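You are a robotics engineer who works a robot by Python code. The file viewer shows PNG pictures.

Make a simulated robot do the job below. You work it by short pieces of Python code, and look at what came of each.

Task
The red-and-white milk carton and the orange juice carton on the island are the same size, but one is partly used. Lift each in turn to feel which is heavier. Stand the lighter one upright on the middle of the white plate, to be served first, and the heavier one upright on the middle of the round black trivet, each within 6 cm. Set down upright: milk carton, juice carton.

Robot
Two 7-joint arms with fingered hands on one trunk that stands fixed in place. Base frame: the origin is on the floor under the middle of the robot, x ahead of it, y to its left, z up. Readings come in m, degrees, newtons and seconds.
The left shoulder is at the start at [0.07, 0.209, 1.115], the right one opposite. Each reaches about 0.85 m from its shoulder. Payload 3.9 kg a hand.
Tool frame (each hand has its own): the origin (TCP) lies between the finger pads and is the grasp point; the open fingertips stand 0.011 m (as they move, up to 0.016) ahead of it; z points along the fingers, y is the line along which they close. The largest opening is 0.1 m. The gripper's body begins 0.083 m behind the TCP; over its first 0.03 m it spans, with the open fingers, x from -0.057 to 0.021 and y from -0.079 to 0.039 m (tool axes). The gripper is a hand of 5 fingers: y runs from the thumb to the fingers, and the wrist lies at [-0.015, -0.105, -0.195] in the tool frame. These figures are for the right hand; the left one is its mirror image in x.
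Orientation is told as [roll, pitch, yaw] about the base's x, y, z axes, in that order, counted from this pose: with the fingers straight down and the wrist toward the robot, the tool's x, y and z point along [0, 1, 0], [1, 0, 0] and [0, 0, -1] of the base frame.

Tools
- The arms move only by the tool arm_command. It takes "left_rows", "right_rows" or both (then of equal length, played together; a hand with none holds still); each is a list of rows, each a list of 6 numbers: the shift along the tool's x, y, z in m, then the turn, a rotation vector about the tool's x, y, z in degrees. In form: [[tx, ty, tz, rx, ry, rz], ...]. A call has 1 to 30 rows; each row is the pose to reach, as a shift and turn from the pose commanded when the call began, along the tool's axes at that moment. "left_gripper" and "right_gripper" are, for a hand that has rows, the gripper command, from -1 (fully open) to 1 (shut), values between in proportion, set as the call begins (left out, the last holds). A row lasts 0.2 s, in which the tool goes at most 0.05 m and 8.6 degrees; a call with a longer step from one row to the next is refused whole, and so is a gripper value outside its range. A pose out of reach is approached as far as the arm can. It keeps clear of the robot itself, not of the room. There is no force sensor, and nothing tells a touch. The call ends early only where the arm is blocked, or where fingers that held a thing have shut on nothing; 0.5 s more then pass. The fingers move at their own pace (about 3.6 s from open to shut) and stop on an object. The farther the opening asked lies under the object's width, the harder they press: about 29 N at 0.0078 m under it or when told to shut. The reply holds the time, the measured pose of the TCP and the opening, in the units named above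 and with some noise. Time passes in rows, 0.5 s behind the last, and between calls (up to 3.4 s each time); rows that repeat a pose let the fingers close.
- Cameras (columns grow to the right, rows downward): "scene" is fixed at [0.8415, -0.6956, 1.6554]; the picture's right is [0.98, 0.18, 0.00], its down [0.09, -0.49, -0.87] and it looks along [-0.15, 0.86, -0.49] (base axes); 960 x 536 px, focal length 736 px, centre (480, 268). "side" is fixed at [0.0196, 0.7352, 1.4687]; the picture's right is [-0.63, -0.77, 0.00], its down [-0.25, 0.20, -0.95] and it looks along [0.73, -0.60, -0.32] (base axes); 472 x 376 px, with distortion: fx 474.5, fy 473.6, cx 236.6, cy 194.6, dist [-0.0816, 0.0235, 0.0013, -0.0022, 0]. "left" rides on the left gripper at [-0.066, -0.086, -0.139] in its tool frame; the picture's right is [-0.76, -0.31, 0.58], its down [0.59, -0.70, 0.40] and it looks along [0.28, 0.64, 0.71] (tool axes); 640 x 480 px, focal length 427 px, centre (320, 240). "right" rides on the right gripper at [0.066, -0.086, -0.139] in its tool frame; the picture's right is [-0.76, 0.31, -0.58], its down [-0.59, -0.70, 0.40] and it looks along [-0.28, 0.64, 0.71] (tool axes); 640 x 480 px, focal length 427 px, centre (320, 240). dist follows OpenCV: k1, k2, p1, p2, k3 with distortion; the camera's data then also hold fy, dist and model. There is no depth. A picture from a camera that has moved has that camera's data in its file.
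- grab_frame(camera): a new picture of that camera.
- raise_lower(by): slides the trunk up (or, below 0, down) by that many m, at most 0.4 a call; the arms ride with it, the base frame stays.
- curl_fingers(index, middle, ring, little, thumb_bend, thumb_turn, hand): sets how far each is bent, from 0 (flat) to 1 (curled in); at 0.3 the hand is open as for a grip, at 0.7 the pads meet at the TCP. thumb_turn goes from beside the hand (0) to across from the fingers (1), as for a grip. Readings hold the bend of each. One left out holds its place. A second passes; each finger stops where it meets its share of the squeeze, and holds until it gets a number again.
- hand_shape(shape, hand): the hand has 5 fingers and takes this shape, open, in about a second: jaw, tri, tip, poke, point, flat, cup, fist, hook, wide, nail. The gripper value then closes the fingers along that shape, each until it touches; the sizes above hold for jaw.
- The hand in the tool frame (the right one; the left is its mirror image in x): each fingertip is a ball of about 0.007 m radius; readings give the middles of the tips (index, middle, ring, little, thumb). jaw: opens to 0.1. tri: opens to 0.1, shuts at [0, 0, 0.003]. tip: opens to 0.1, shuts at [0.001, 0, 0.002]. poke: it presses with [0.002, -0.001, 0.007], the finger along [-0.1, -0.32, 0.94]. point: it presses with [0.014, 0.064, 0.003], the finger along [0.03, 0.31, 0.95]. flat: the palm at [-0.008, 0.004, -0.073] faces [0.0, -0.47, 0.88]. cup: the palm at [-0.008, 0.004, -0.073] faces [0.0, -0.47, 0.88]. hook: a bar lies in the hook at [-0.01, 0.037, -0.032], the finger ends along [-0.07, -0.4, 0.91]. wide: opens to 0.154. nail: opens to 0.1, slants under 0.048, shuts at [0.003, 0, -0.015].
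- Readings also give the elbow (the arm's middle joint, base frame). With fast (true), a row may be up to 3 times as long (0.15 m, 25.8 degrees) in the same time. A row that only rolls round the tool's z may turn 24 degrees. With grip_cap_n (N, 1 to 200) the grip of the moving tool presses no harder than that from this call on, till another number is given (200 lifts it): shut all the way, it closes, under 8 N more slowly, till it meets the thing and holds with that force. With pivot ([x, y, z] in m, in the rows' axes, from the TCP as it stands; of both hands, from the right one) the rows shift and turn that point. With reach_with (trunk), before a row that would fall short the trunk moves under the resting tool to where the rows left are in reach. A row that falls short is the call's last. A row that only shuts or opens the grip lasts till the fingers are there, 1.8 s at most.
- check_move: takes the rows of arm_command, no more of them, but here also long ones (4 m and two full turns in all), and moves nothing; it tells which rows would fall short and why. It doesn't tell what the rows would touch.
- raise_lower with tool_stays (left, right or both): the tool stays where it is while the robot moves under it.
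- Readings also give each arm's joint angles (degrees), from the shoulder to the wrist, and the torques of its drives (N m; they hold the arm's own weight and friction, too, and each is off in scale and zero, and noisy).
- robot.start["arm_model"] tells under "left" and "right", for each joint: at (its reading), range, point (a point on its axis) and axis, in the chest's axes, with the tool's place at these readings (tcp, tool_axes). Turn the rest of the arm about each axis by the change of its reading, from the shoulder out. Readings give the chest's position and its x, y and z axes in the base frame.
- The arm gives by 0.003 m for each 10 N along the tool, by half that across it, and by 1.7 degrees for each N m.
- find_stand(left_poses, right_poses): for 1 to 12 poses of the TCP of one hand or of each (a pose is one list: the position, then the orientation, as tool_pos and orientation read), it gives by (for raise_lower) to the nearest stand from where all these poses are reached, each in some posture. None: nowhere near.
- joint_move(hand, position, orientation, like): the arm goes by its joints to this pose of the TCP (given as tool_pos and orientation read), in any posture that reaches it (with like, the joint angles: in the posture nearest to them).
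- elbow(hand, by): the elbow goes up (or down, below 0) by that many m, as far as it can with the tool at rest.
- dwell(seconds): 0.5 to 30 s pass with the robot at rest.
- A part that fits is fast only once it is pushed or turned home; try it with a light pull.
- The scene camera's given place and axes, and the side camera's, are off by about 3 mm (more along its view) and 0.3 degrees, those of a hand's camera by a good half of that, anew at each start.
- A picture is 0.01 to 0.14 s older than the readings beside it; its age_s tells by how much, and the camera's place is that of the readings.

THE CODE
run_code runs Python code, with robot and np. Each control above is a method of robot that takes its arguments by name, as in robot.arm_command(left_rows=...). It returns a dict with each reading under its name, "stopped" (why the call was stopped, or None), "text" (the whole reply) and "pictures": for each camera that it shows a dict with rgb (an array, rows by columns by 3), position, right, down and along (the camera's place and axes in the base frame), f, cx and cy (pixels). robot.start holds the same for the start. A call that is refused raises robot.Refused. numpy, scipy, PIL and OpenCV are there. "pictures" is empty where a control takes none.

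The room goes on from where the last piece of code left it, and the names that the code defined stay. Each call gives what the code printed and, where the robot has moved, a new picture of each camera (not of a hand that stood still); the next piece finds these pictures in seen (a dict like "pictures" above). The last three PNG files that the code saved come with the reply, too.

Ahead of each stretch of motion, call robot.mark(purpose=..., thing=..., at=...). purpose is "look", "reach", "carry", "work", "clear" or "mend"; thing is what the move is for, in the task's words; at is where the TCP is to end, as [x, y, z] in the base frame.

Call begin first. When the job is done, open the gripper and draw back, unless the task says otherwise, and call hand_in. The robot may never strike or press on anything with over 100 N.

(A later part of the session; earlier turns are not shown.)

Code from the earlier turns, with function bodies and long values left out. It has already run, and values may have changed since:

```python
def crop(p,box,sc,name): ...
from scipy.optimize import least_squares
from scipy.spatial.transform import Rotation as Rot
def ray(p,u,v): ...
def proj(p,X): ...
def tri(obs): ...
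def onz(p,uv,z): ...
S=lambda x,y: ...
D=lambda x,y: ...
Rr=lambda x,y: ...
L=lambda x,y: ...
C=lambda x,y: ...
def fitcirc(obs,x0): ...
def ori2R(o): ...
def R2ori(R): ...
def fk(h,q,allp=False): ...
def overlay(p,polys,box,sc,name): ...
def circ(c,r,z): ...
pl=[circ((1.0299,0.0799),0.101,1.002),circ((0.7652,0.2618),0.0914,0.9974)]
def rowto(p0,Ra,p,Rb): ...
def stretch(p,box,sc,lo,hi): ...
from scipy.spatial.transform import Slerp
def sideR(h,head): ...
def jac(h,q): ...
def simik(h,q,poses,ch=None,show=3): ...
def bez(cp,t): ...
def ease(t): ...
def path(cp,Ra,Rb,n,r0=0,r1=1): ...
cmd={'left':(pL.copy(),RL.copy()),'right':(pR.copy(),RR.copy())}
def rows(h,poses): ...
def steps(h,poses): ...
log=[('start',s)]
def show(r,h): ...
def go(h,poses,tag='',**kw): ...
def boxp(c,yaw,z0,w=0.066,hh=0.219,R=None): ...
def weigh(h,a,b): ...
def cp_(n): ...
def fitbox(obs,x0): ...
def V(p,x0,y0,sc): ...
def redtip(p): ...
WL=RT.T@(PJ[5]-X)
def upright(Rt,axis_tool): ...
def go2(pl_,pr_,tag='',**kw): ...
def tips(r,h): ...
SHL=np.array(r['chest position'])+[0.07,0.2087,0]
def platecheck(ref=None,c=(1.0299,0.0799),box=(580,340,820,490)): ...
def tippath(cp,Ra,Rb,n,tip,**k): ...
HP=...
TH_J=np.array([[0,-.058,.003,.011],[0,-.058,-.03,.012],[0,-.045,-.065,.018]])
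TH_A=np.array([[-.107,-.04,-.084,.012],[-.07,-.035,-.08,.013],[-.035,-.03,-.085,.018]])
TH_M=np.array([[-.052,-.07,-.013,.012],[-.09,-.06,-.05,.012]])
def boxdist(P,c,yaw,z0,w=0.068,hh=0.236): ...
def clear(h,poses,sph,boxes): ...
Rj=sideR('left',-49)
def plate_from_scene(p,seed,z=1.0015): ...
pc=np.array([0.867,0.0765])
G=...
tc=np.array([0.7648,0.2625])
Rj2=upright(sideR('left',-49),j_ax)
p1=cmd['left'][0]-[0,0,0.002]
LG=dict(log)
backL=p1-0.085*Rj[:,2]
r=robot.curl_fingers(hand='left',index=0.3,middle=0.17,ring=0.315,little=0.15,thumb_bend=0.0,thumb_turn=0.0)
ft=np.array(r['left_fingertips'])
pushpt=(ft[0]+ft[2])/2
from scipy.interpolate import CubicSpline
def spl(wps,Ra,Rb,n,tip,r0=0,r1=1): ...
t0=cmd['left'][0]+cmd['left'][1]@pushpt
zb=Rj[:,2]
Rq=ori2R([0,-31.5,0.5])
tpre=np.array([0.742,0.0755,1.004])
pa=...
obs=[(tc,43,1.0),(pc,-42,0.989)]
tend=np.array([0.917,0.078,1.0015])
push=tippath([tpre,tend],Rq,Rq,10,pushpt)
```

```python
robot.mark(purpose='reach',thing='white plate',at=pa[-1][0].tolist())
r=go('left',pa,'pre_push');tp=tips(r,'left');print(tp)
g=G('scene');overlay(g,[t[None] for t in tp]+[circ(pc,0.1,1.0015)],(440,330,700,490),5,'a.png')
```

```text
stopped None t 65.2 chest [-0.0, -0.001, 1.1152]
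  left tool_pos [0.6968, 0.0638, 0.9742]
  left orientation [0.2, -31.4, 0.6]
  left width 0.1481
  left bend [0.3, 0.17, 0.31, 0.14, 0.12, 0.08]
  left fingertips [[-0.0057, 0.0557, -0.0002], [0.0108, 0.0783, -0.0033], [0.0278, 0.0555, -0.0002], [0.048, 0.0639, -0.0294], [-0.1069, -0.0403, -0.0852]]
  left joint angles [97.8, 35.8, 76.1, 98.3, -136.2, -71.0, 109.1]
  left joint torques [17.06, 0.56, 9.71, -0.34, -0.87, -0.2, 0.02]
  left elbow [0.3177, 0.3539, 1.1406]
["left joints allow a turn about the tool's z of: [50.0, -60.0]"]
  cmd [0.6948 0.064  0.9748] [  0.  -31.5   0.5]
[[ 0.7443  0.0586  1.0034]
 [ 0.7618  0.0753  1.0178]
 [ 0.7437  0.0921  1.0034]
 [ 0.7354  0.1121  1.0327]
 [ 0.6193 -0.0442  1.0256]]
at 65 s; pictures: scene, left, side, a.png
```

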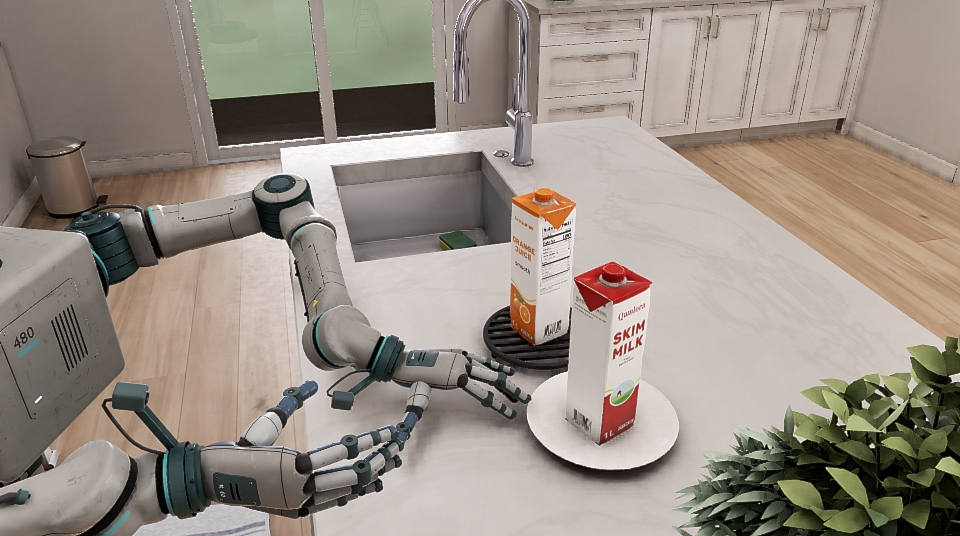

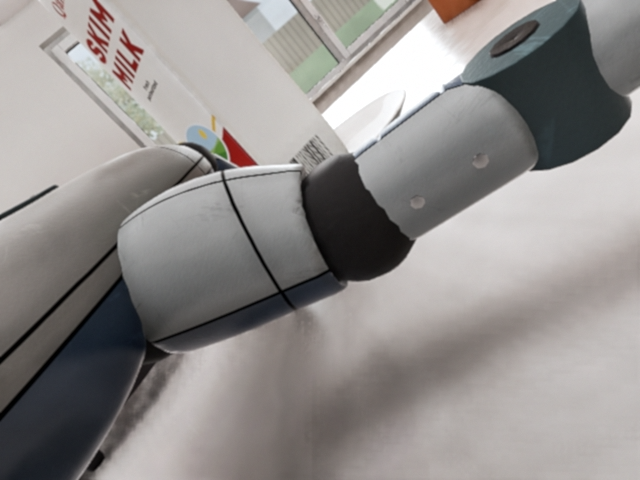

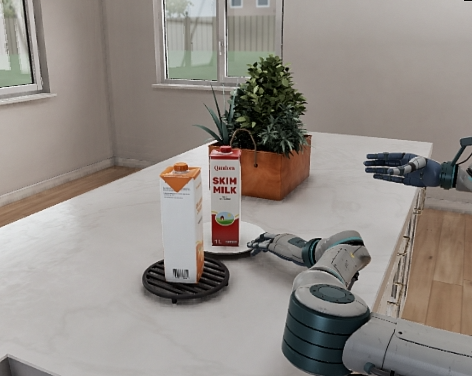

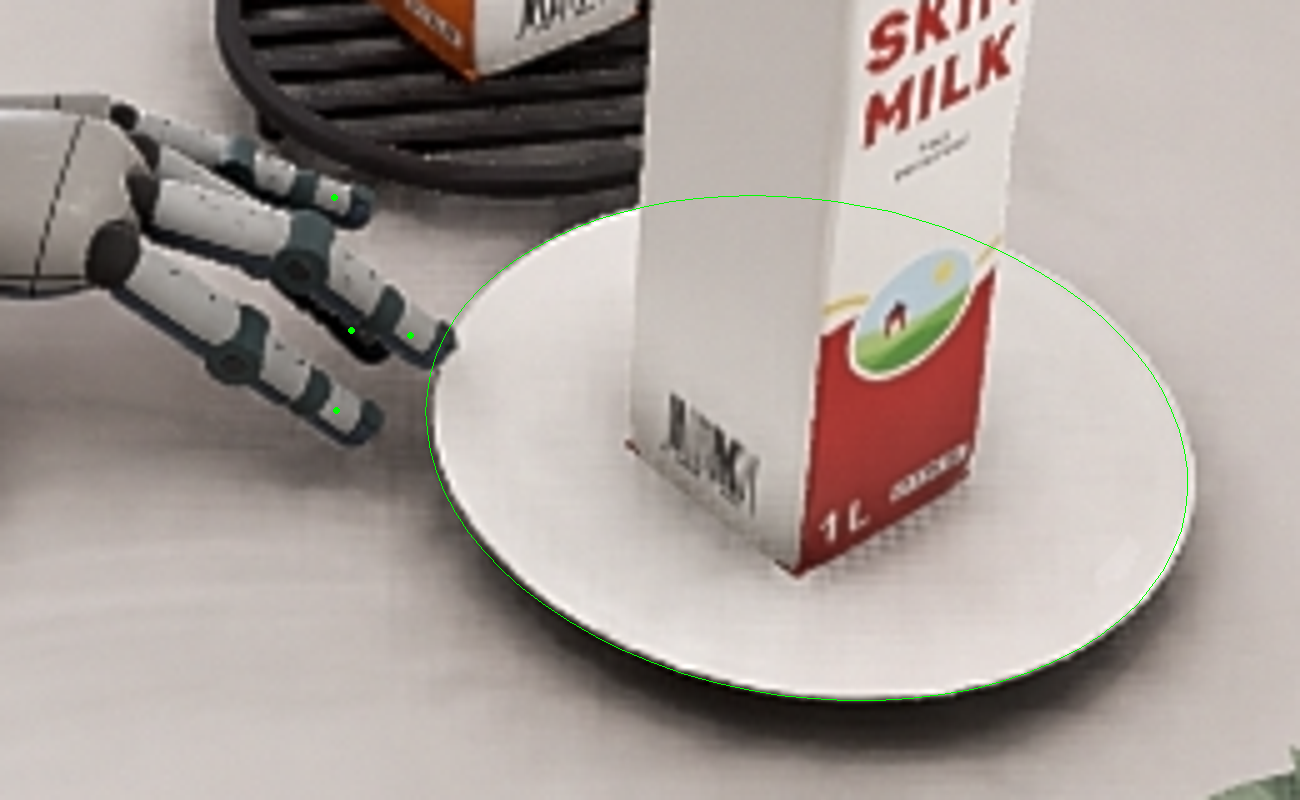

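```python
dq=np.array([1,0.018,0]);dq/=np.linalg.norm(dq)
tb=np.array([0.742,0.0755,1.0025])
pa=[(tb+dq*d-Rq@pushpt,Rq) for d in (0.005,0.010,0.014,0.018,0.022,0.027,0.032,0.037,0.041,0.044)]
robot.mark(purpose='work',thing='white plate',at=(tb+dq*0.175-Rq@pushpt).tolist())
r=go('left',pa,'push1');tp=tips(r,'left');print(tp)
g=G('scene');overlay(g,[t[None] for t in tp]+[circ(pc+[0.028,0],0.1,1.0015)],(460,330,730,490),5,'a.png')
```

```text
stopped None t 67.7 chest [-0.0008, 0.0005, 1.1135]
  left tool_pos [0.7389, 0.0653, 0.9722]
  left orientation [0.1, -31.6, 0.7]
  left width 0.147
  left bend [0.34, 0.17, 0.32, 0.14, 0.12, 0.08]
  left fingertips [[-0.0058, 0.0528, 0.0005], [0.0108, 0.0783, -0.0033], [0.0276, 0.0546, 0.0019], [0.048, 0.0639, -0.0294], [-0.1069, -0.0403, -0.0852]]
  left joint angles [96.7, 31.0, 76.4, 86.8, -137.0, -63.6, 104.0]
  left joint torques [18.73, 0.84, 10.16, -1.55, -1.26, -0.13, 0.04]
  left elbow [0.3326, 0.3328, 1.1349]
["left joints allow a turn about the tool's z of: [40.0, -80.0]"]
  cmd [0.7388 0.0648 0.9733] [  0.  -31.5   0.5]
[[ 0.7842  0.0601  0.9994]
 [ 0.8037  0.0769  1.0161]
 [ 0.786   0.0935  0.9992]
 [ 0.7773  0.1137  1.0308]
 [ 0.6613 -0.0427  1.0235]]
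at 68 s; pictures: scene, left, side, a.png
```

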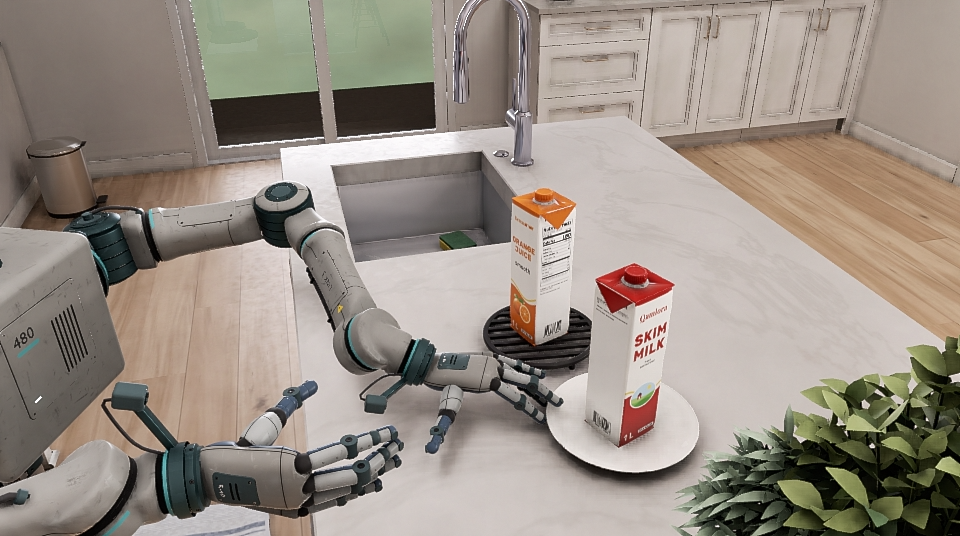

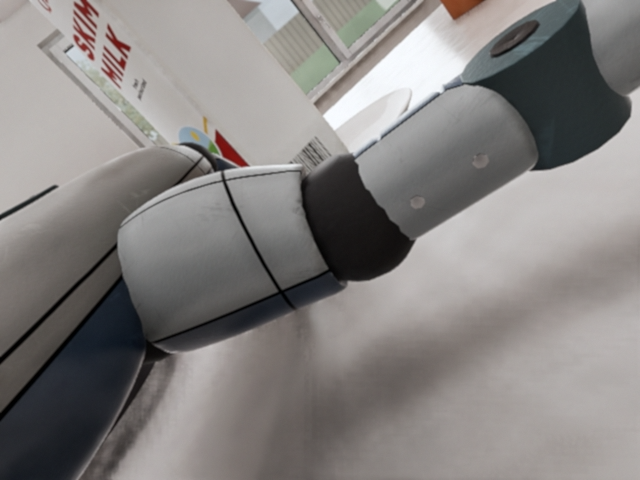

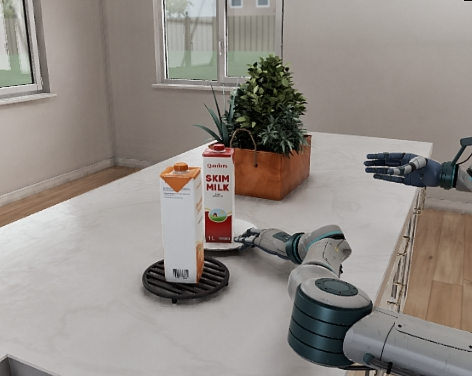

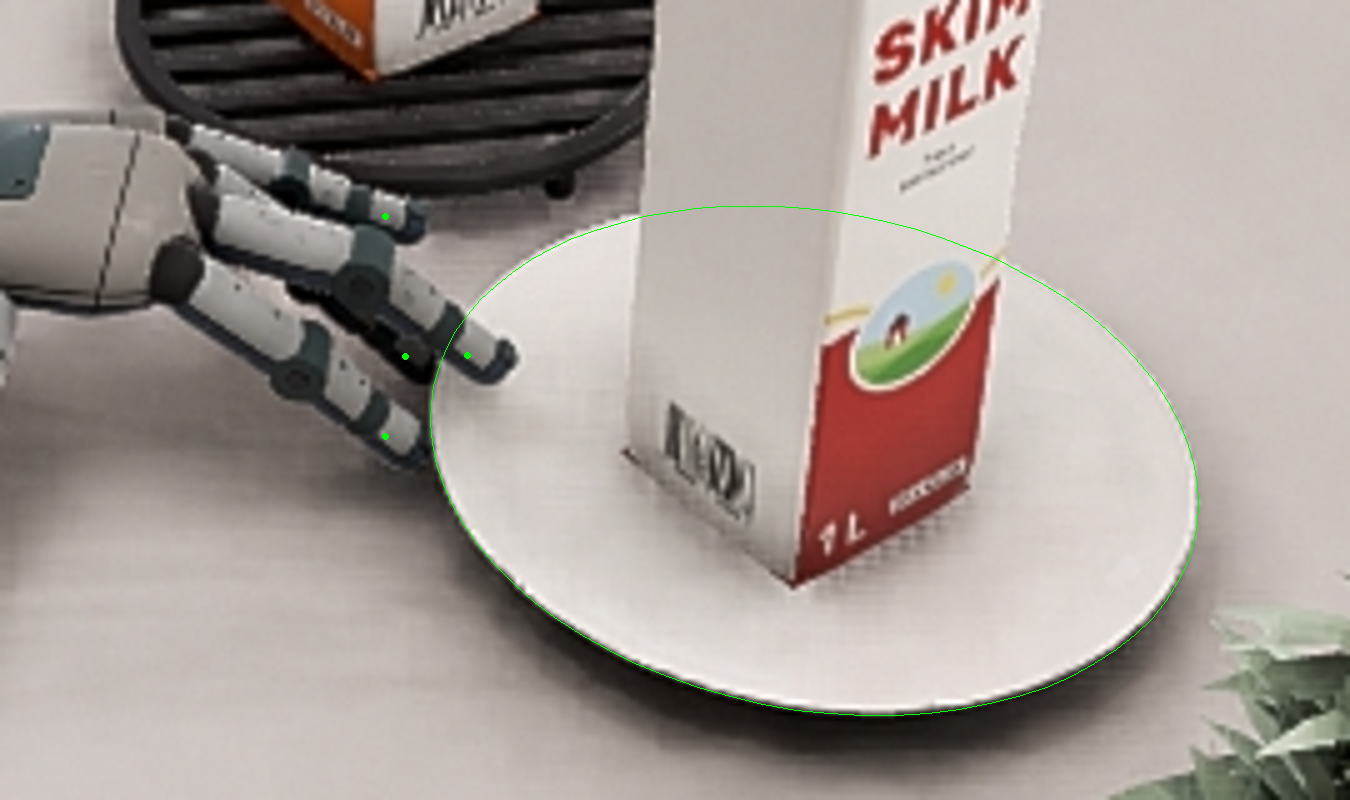

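```python
tb2=tb+[0,0,0.001]
ds=[0.044+(0.175-0.044)*ease(i/18) for i in range(1,19)]
pa=[(tb2+dq*d-Rq@pushpt,Rq) for d in ds]
r=go('left',pa,'push2');tp=tips(r,'left');print(tp)
g=G('scene');overlay(g,[t[None] for t in tp]+pl[:1],(560,330,830,490),5,'a.png')
```

```text
stopped None t 71.8 chest [-0.001, -0.0003, 1.1143]
  left tool_pos [0.871, 0.0667, 0.9764]
  left orientation [0.2, -31.8, 0.2]
  left width 0.1483
  left bend [0.3, 0.17, 0.32, 0.14, 0.12, 0.08]
  left fingertips [[-0.0053, 0.0552, -0.0001], [0.0108, 0.0783, -0.0033], [0.0388, 0.0514, 0.0019], [0.048, 0.0639, -0.0294], [-0.1069, -0.0403, -0.0852]]
  left joint angles [91.3, 1.7, 74.1, 26.3, -121.3, -32.5, 68.2]
  left joint torques [17.04, 1.94, 3.1, -2.29, 0.1, -0.26, 0.11]
  left elbow [0.3584, 0.1885, 1.1144]
["left joints allow a turn about the tool's z of: [10.0, -10.0]"]
  cmd [0.8698 0.0672 0.9743] [  0.  -31.5   0.5]
[[ 0.9179  0.0616  1.0056]
 [ 0.9357  0.0777  1.0205]
 [ 0.9155  0.1057  1.002 ]
 [ 0.9096  0.1147  1.0352]
 [ 0.7924 -0.0408  1.0273]]
at 72 s; pictures: scene, left, side, a.png
```

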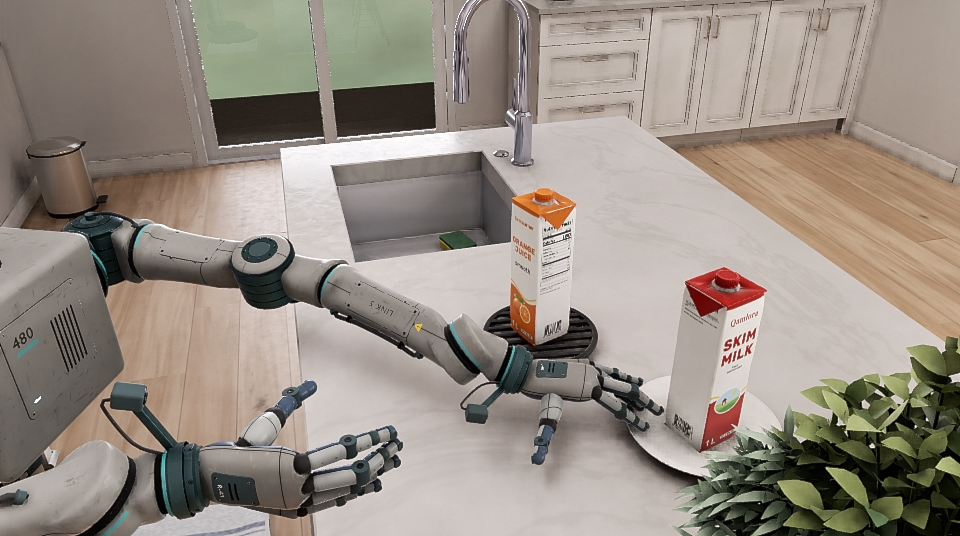

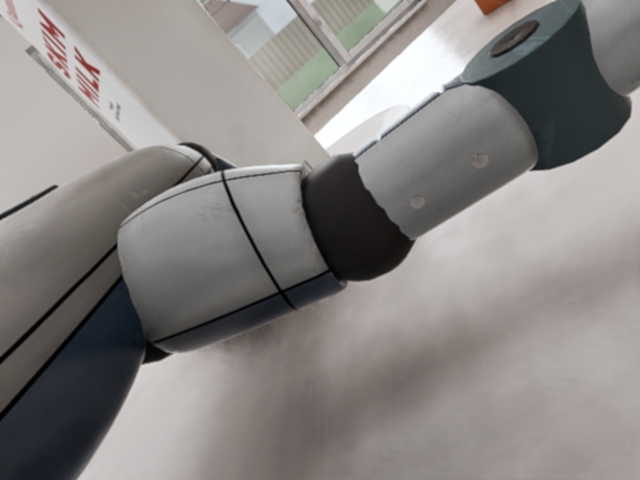

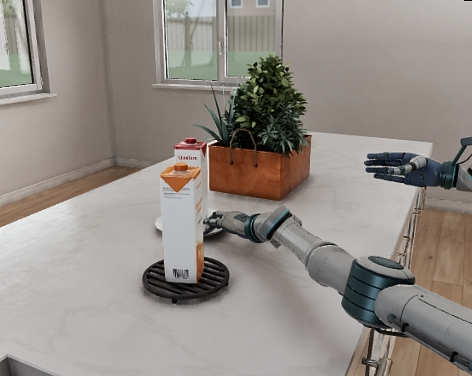

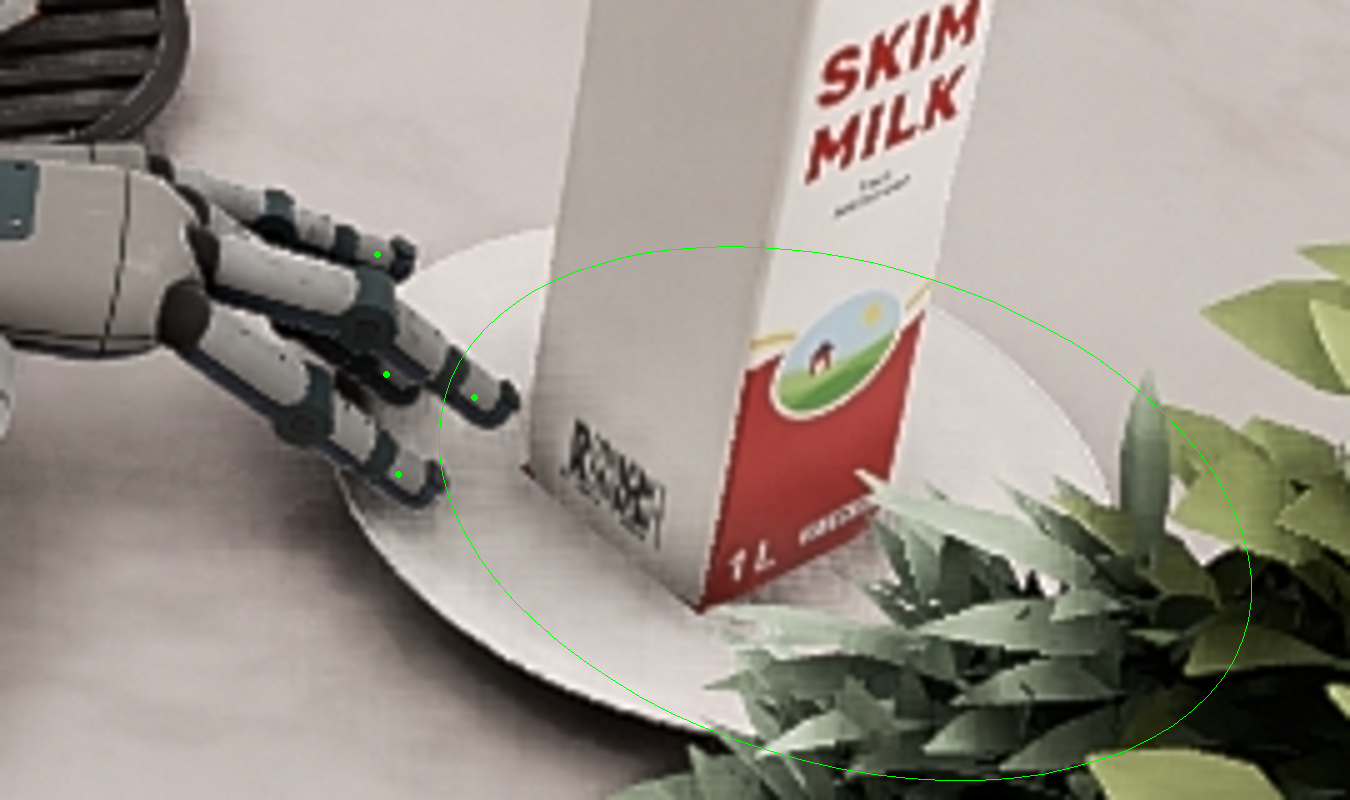

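```python
P8=dict(seen)
a=V(seen['scene'],560,330,5)
obsr=[a(345,490),a(400,565),a(500,648),a(600,700),a(700,730),a(440,256),a(545,229),a(940,312),a(1040,390),a(1105,480)]
X=np.array([onz(p,uv,1.0015)[:2] for p,uv in obsr])
f=least_squares(lambda q:np.linalg.norm(X-q[:2],axis=1)-q[2],[1,0.08,.1]);print(f.x,f.fun.round(4),'from start',np.linalg.norm(f.x[:2]-[1.0299,0.0799]))
crop(seen['scene'],(640,255,790,465),6,'a.png');crop(seen['side'],(135,125,240,310),6,'b.png')
```

```text
[0.9998 0.0872 0.0998] [-0.0001 -0.0013 -0.0007  0.0005  0.001   0.0013 -0.     -0.0007 -0.0007  0.0007] from start 0.030951492621228996
at 72 s; pictures: a.png, b.png
```

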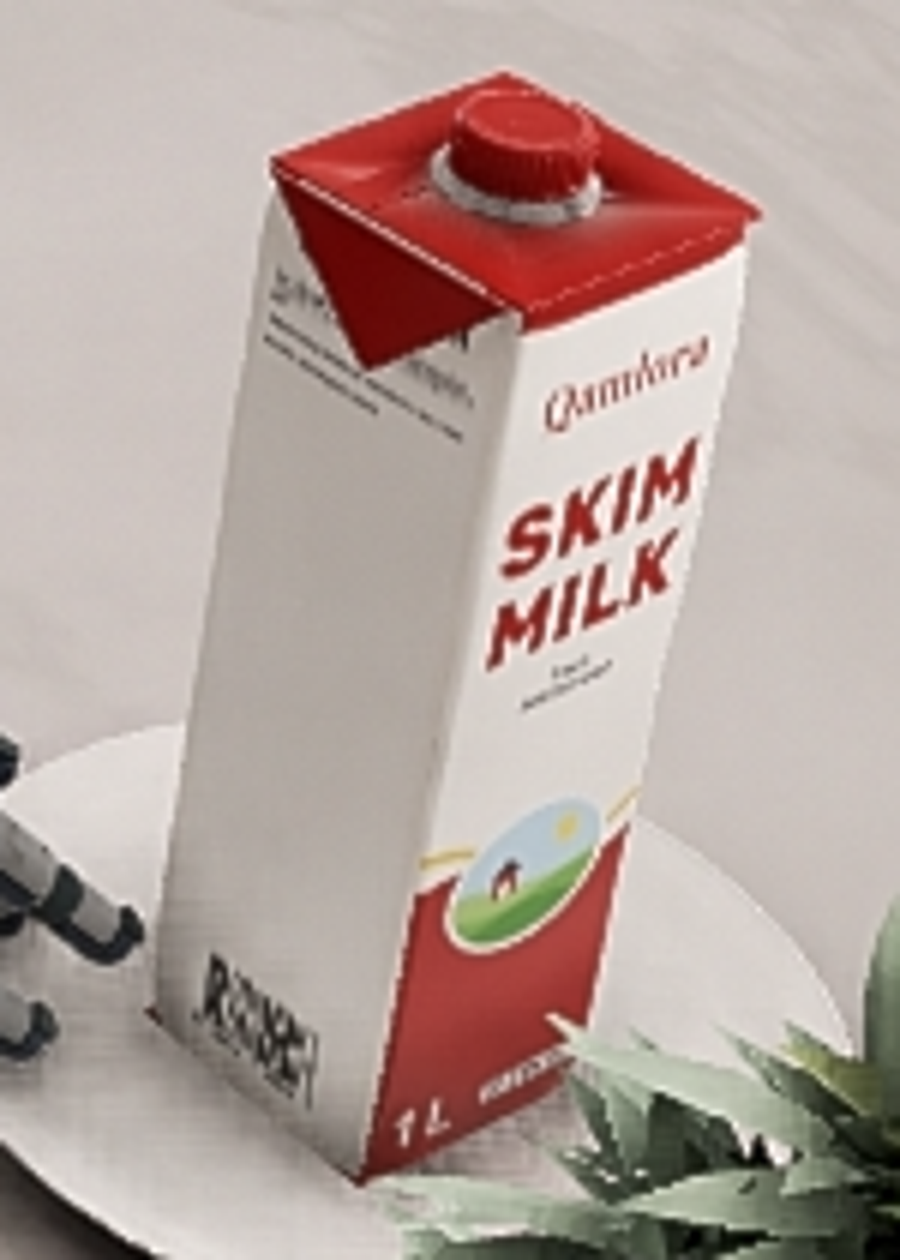

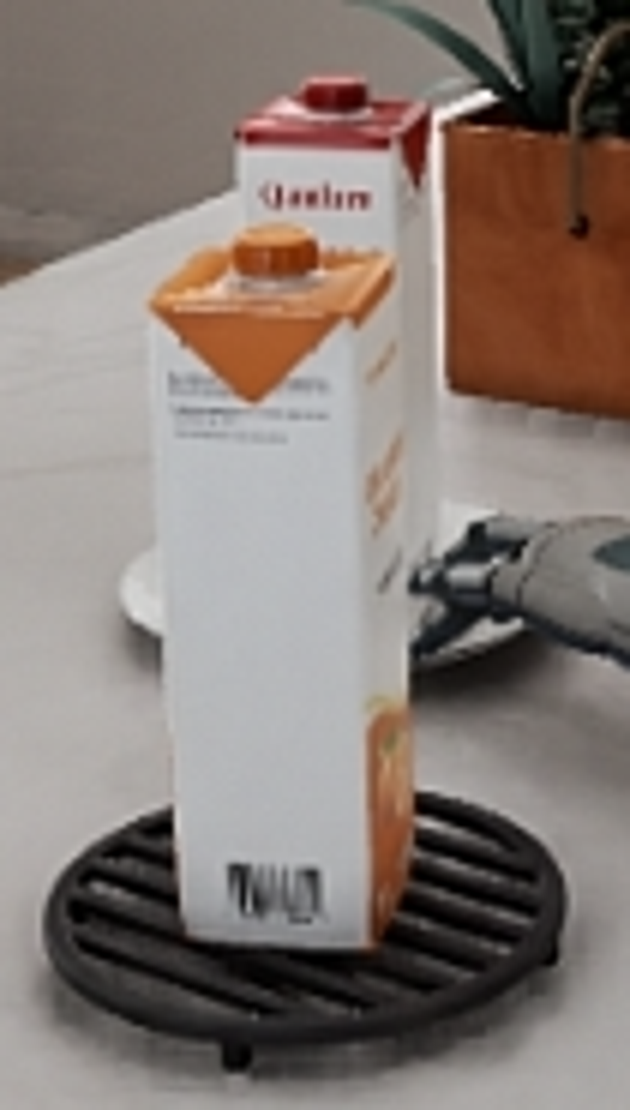

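```python
p0=cmd['left'][0].copy()
up=[(p0+np.array(d),Rq) for d in ([0,0,0.003],[-0.0005,0,0.007],[-0.001,0,0.013],[-0.003,0,0.023],[-0.010,0,0.038],[-0.023,0,0.055])]
restL=np.array([0.58,0.11,1.16])
back=path([up[-1][0],up[-1][0]+[-0.1,0,0.08],restL],Rq,Rq,10)
obs=[(tc,43,1.0),((0.998,0.087),-50,0.989),((0.60,-0.17),-28,1.08,0.14,0.2)]
print(steps('left',up+back));clear('left',up,np.r_[HP,TH_A],obs);clear('left',back,np.r_[HP,TH_A,TH_J,TH_M],obs)
ck=robot.check_move(left_rows=rows('left',up+back));print(ck['text'])
if 'every row is in reach' in ck['text']:
    robot.mark(purpose='clear',thing='white plate',at=restL.tolist())
    r=go('left',up,'off_plate')
    if r['stopped'] is None: r=go('left',back,'rest',left_gripper=-1)
    P9=dict(scene=G('scene'),side=G('side'))
    crop(P9['scene'],(470,170,800,490),4,'a.png');crop(P9['side'],(135,125,240,310),6,'b.png')
```

```text
(np.float64(0.03804164029417118), np.float64(6.996359642468031e-15))
[[ 10  14  20  30  45  62]
 [ 92  92  92  93  94  93]
 [  9   9  10  11  17  29]
 [103 102 101  99  96  90]]
[[ 12  25  41  57  74  90 104 116 126 132]
 [ 91  90  86  85  75  74  84 102 118 129]
 [ 42  60  83 112 144 178 212 245 274 295]
 [ 84  76  66  56  54  56  48  56  74  91]]
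every row is in reach
left fingertips at the last pose, as now bent (base frame): [[0.628, 0.104, 1.188], [0.646, 0.122, 1.202], [0.625, 0.149, 1.184], [0.62, 0.158, 1.217], [0.503, 0.002, 1.21]]
stopped None t 73.5 chest [0.001, 0.001, 1.1142]
  left tool_pos [0.8483, 0.067, 1.0289]
  left orientation [0.0, -31.5, 0.6]
  left width 0.1483
  left bend [0.3, 0.17, 0.36, 0.14, 0.12, 0.08]
  left fingertips [[-0.0053, 0.0552, -0.0001], [0.0108, 0.0783, -0.0033], [0.0401, 0.0444, 0.0049], [0.048, 0.0639, -0.0294], [-0.1069, -0.0403, -0.0852]]
  left joint angles [97.7, 11.5, 77.5, 45.3, -122.5, -43.7, 75.4]
  left joint torques [20.86, 0.37, 6.46, -1.79, -0.48, 0.39, -0.02]
  left elbow [0.357, 0.2386, 1.1443]
["left joints allow a turn about the tool's z of: [10.0, -30.0]"]
  cmd [0.8468 0.0672 1.0293] [  0.  -31.5   0.5]
stopped None t 76.0 chest [0.0005, 0.0012, 1.1145]
  left tool_pos [0.5816, 0.111, 1.1587]
  left orientation [-0.1, -31.5, 0.6]
  left width 0.1001
  left bend [0.3, 0.3, 0.29, 0.3, 0.27, 0.98]
  left fingertips [[-0.0053, 0.0552, -0.0001], [0.0111, 0.0571, 0.0045], [0.0281, 0.0571, 0.0012], [0.0434, 0.0538, -0.0207], [0.0003, -0.0575, 0.0028]]
  left joint angles [121.9, 53.2, 83.7, 120.5, -103.5, -86.5, 100.3]
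  left joint torques [12.32, -1.78, 8.28, -3.07, -0.93, -0.19, -0.03]
  left elbow [0.2402, 0.4222, 1.2174]
["left joints allow a turn about the tool's z of: [300.0, -100.0]"]
  cmd [0.58 0.11 1.16] [ -0.  -31.5   0.5]
at 76 s; pictures: scene, left, side, a.png, b.png
```

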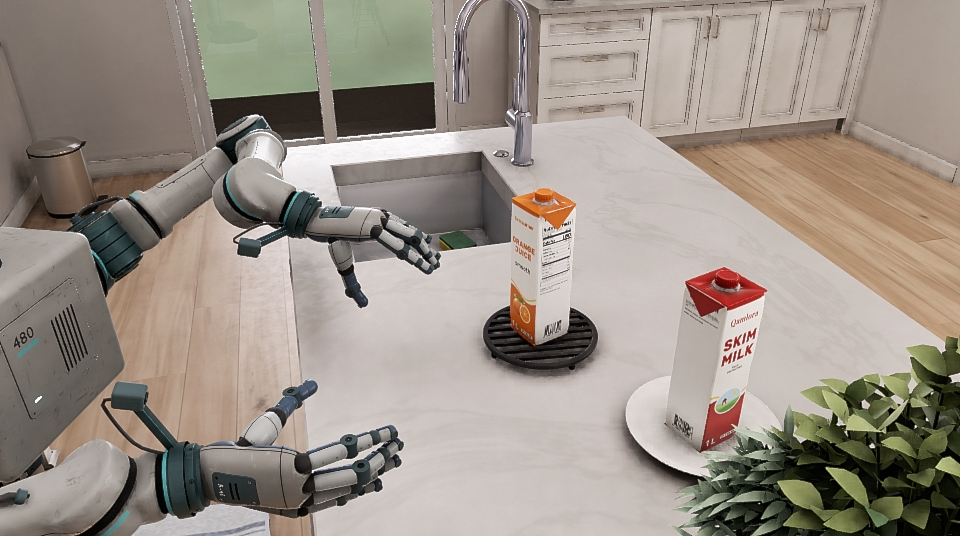

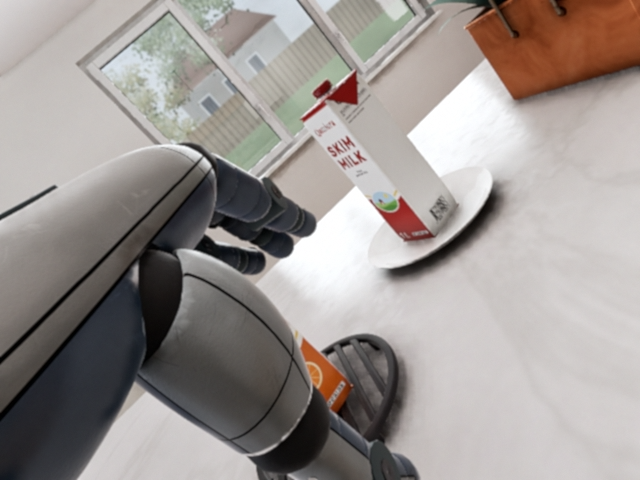

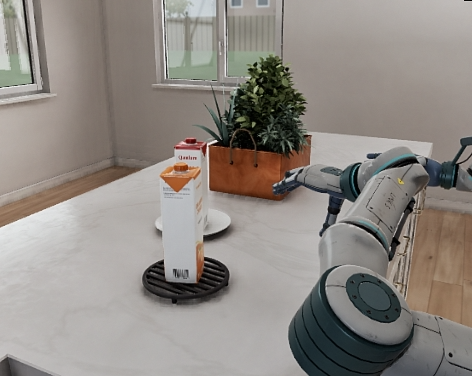

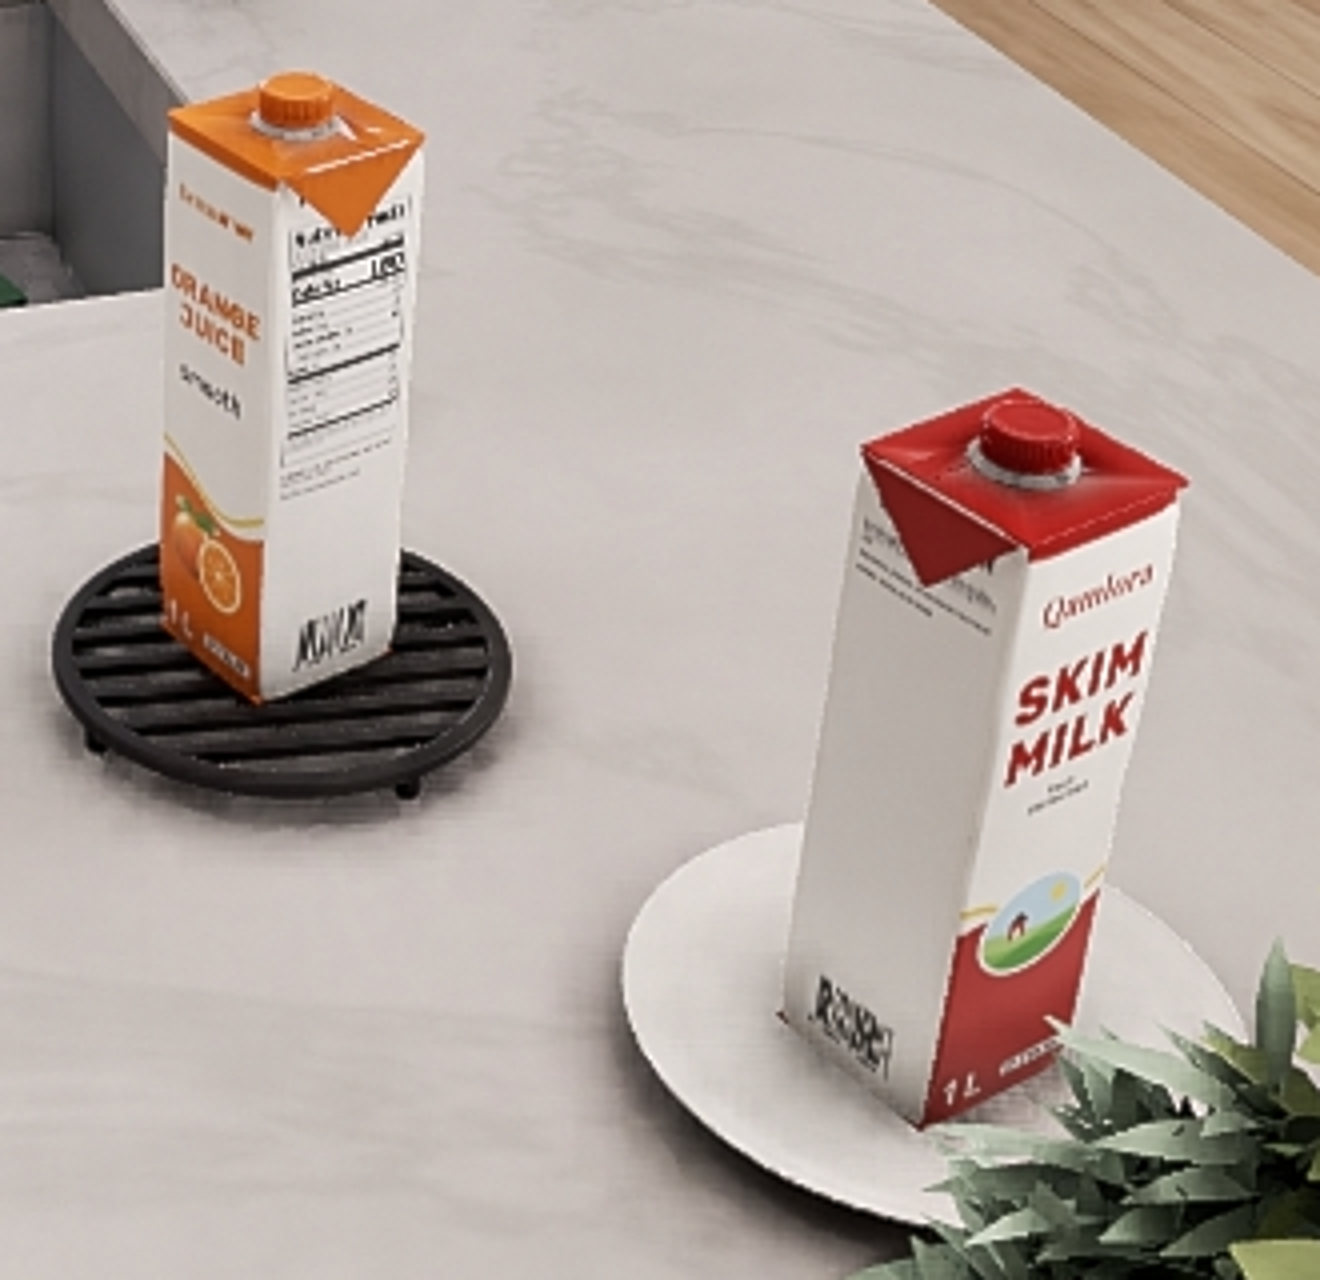

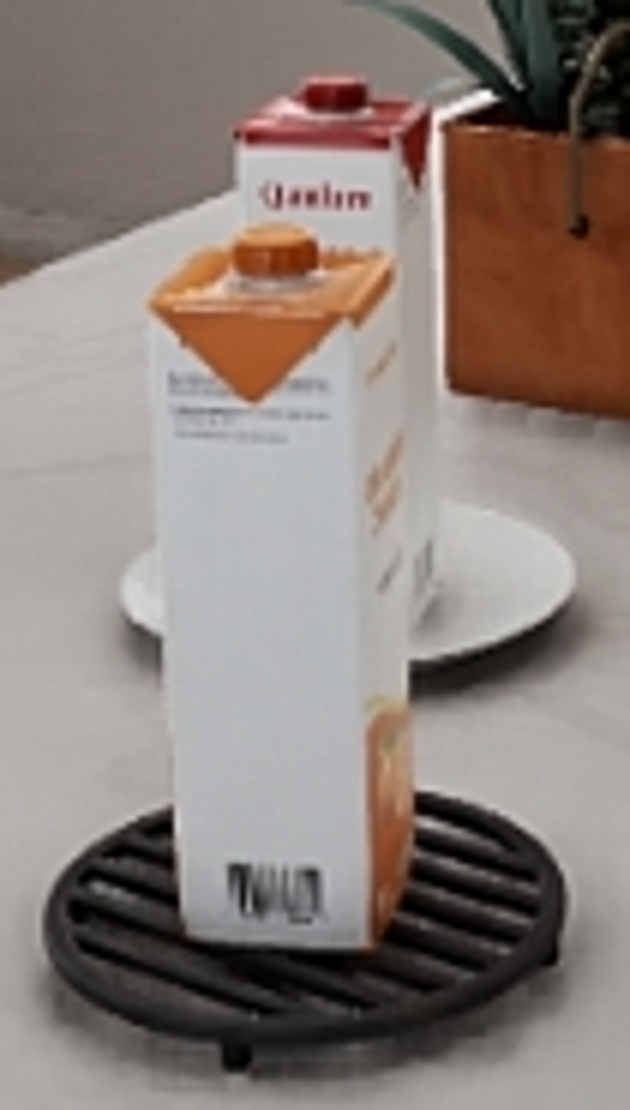

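```python
a,b=V(P9['scene'],470,170,4),V(P9['side'],135,125,6)
bm,Bm=fitbox([('cap',a(1031,424)),('t--',a(862,447)),('t+-',a(1030,545)),('t++',a(1189,483)),('t-+',a(1017,388)),('b--',a(780,1017)),('b+-',a(920,1130)),('cap',b(335,82)),('t-+',b(235,130))],[1,.087,.99,0,0,-45])
bj,Bj=fitbox([('cap',a(296,86)),('t-+',a(168,110)),('t--',a(280,178)),('t+-',a(426,134)),('b--',a(256,706)),('b+-',a(391,653)),('b-+',a(161,625)),('cap',b(275,238)),('t++',b(150,303)),('b-+',b(372,950)),('b++',b(183,937))],[.765,.26,1,0,0,43])
pf,e=fitcirc([a(622,975),a(660,880),a(740,836),a(800,823),a(660,1075),a(780,1168),a(920,1222),a(1120,895),a(1200,955),a(1245,1020),b(120,595),b(576,578),b(470,503),b(500,643)],[1,.087,1.002,.1])
print('plate',pf,e,'shift',np.linalg.norm(pf[:2]-[1.0299,0.0799]))
print('milk off',np.linalg.norm(bm[:2]-pf[:2]),'tilt',np.degrees(np.arccos(Bm[2,2])))
print('juice off',np.linalg.norm(bj[:2]-[0.7652,0.2618]),'tilt',np.degrees(np.arccos(Bj[2,2])))
```

```text
pose [  0.9987   0.0848   0.9909   0.3566  -0.61   -49.3384] res mm [2.  0.6 0.7 0.7 0.6 1.4 1.3 0.2 1.7]
pose [ 0.7647  0.2633  1.0019 -0.388  -0.058  42.2599] res mm [1.2 1.3 1.3 1.1 0.7 1.4 1.5 0.7 2.2 1.  0.9]
plate [0.9992 0.0839 1.004  0.1004] 0.004094157716970359 shift 0.03094318554680385
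milk off 0.0010575868023340834 tilt 0.7066174191638044
juice off 0.0015881994029077657 tilt 0.39231314409900475
at 76 s; pictures: none, as the robot has not moved
```

Request:
hand_in()

```text
Handed in.
```

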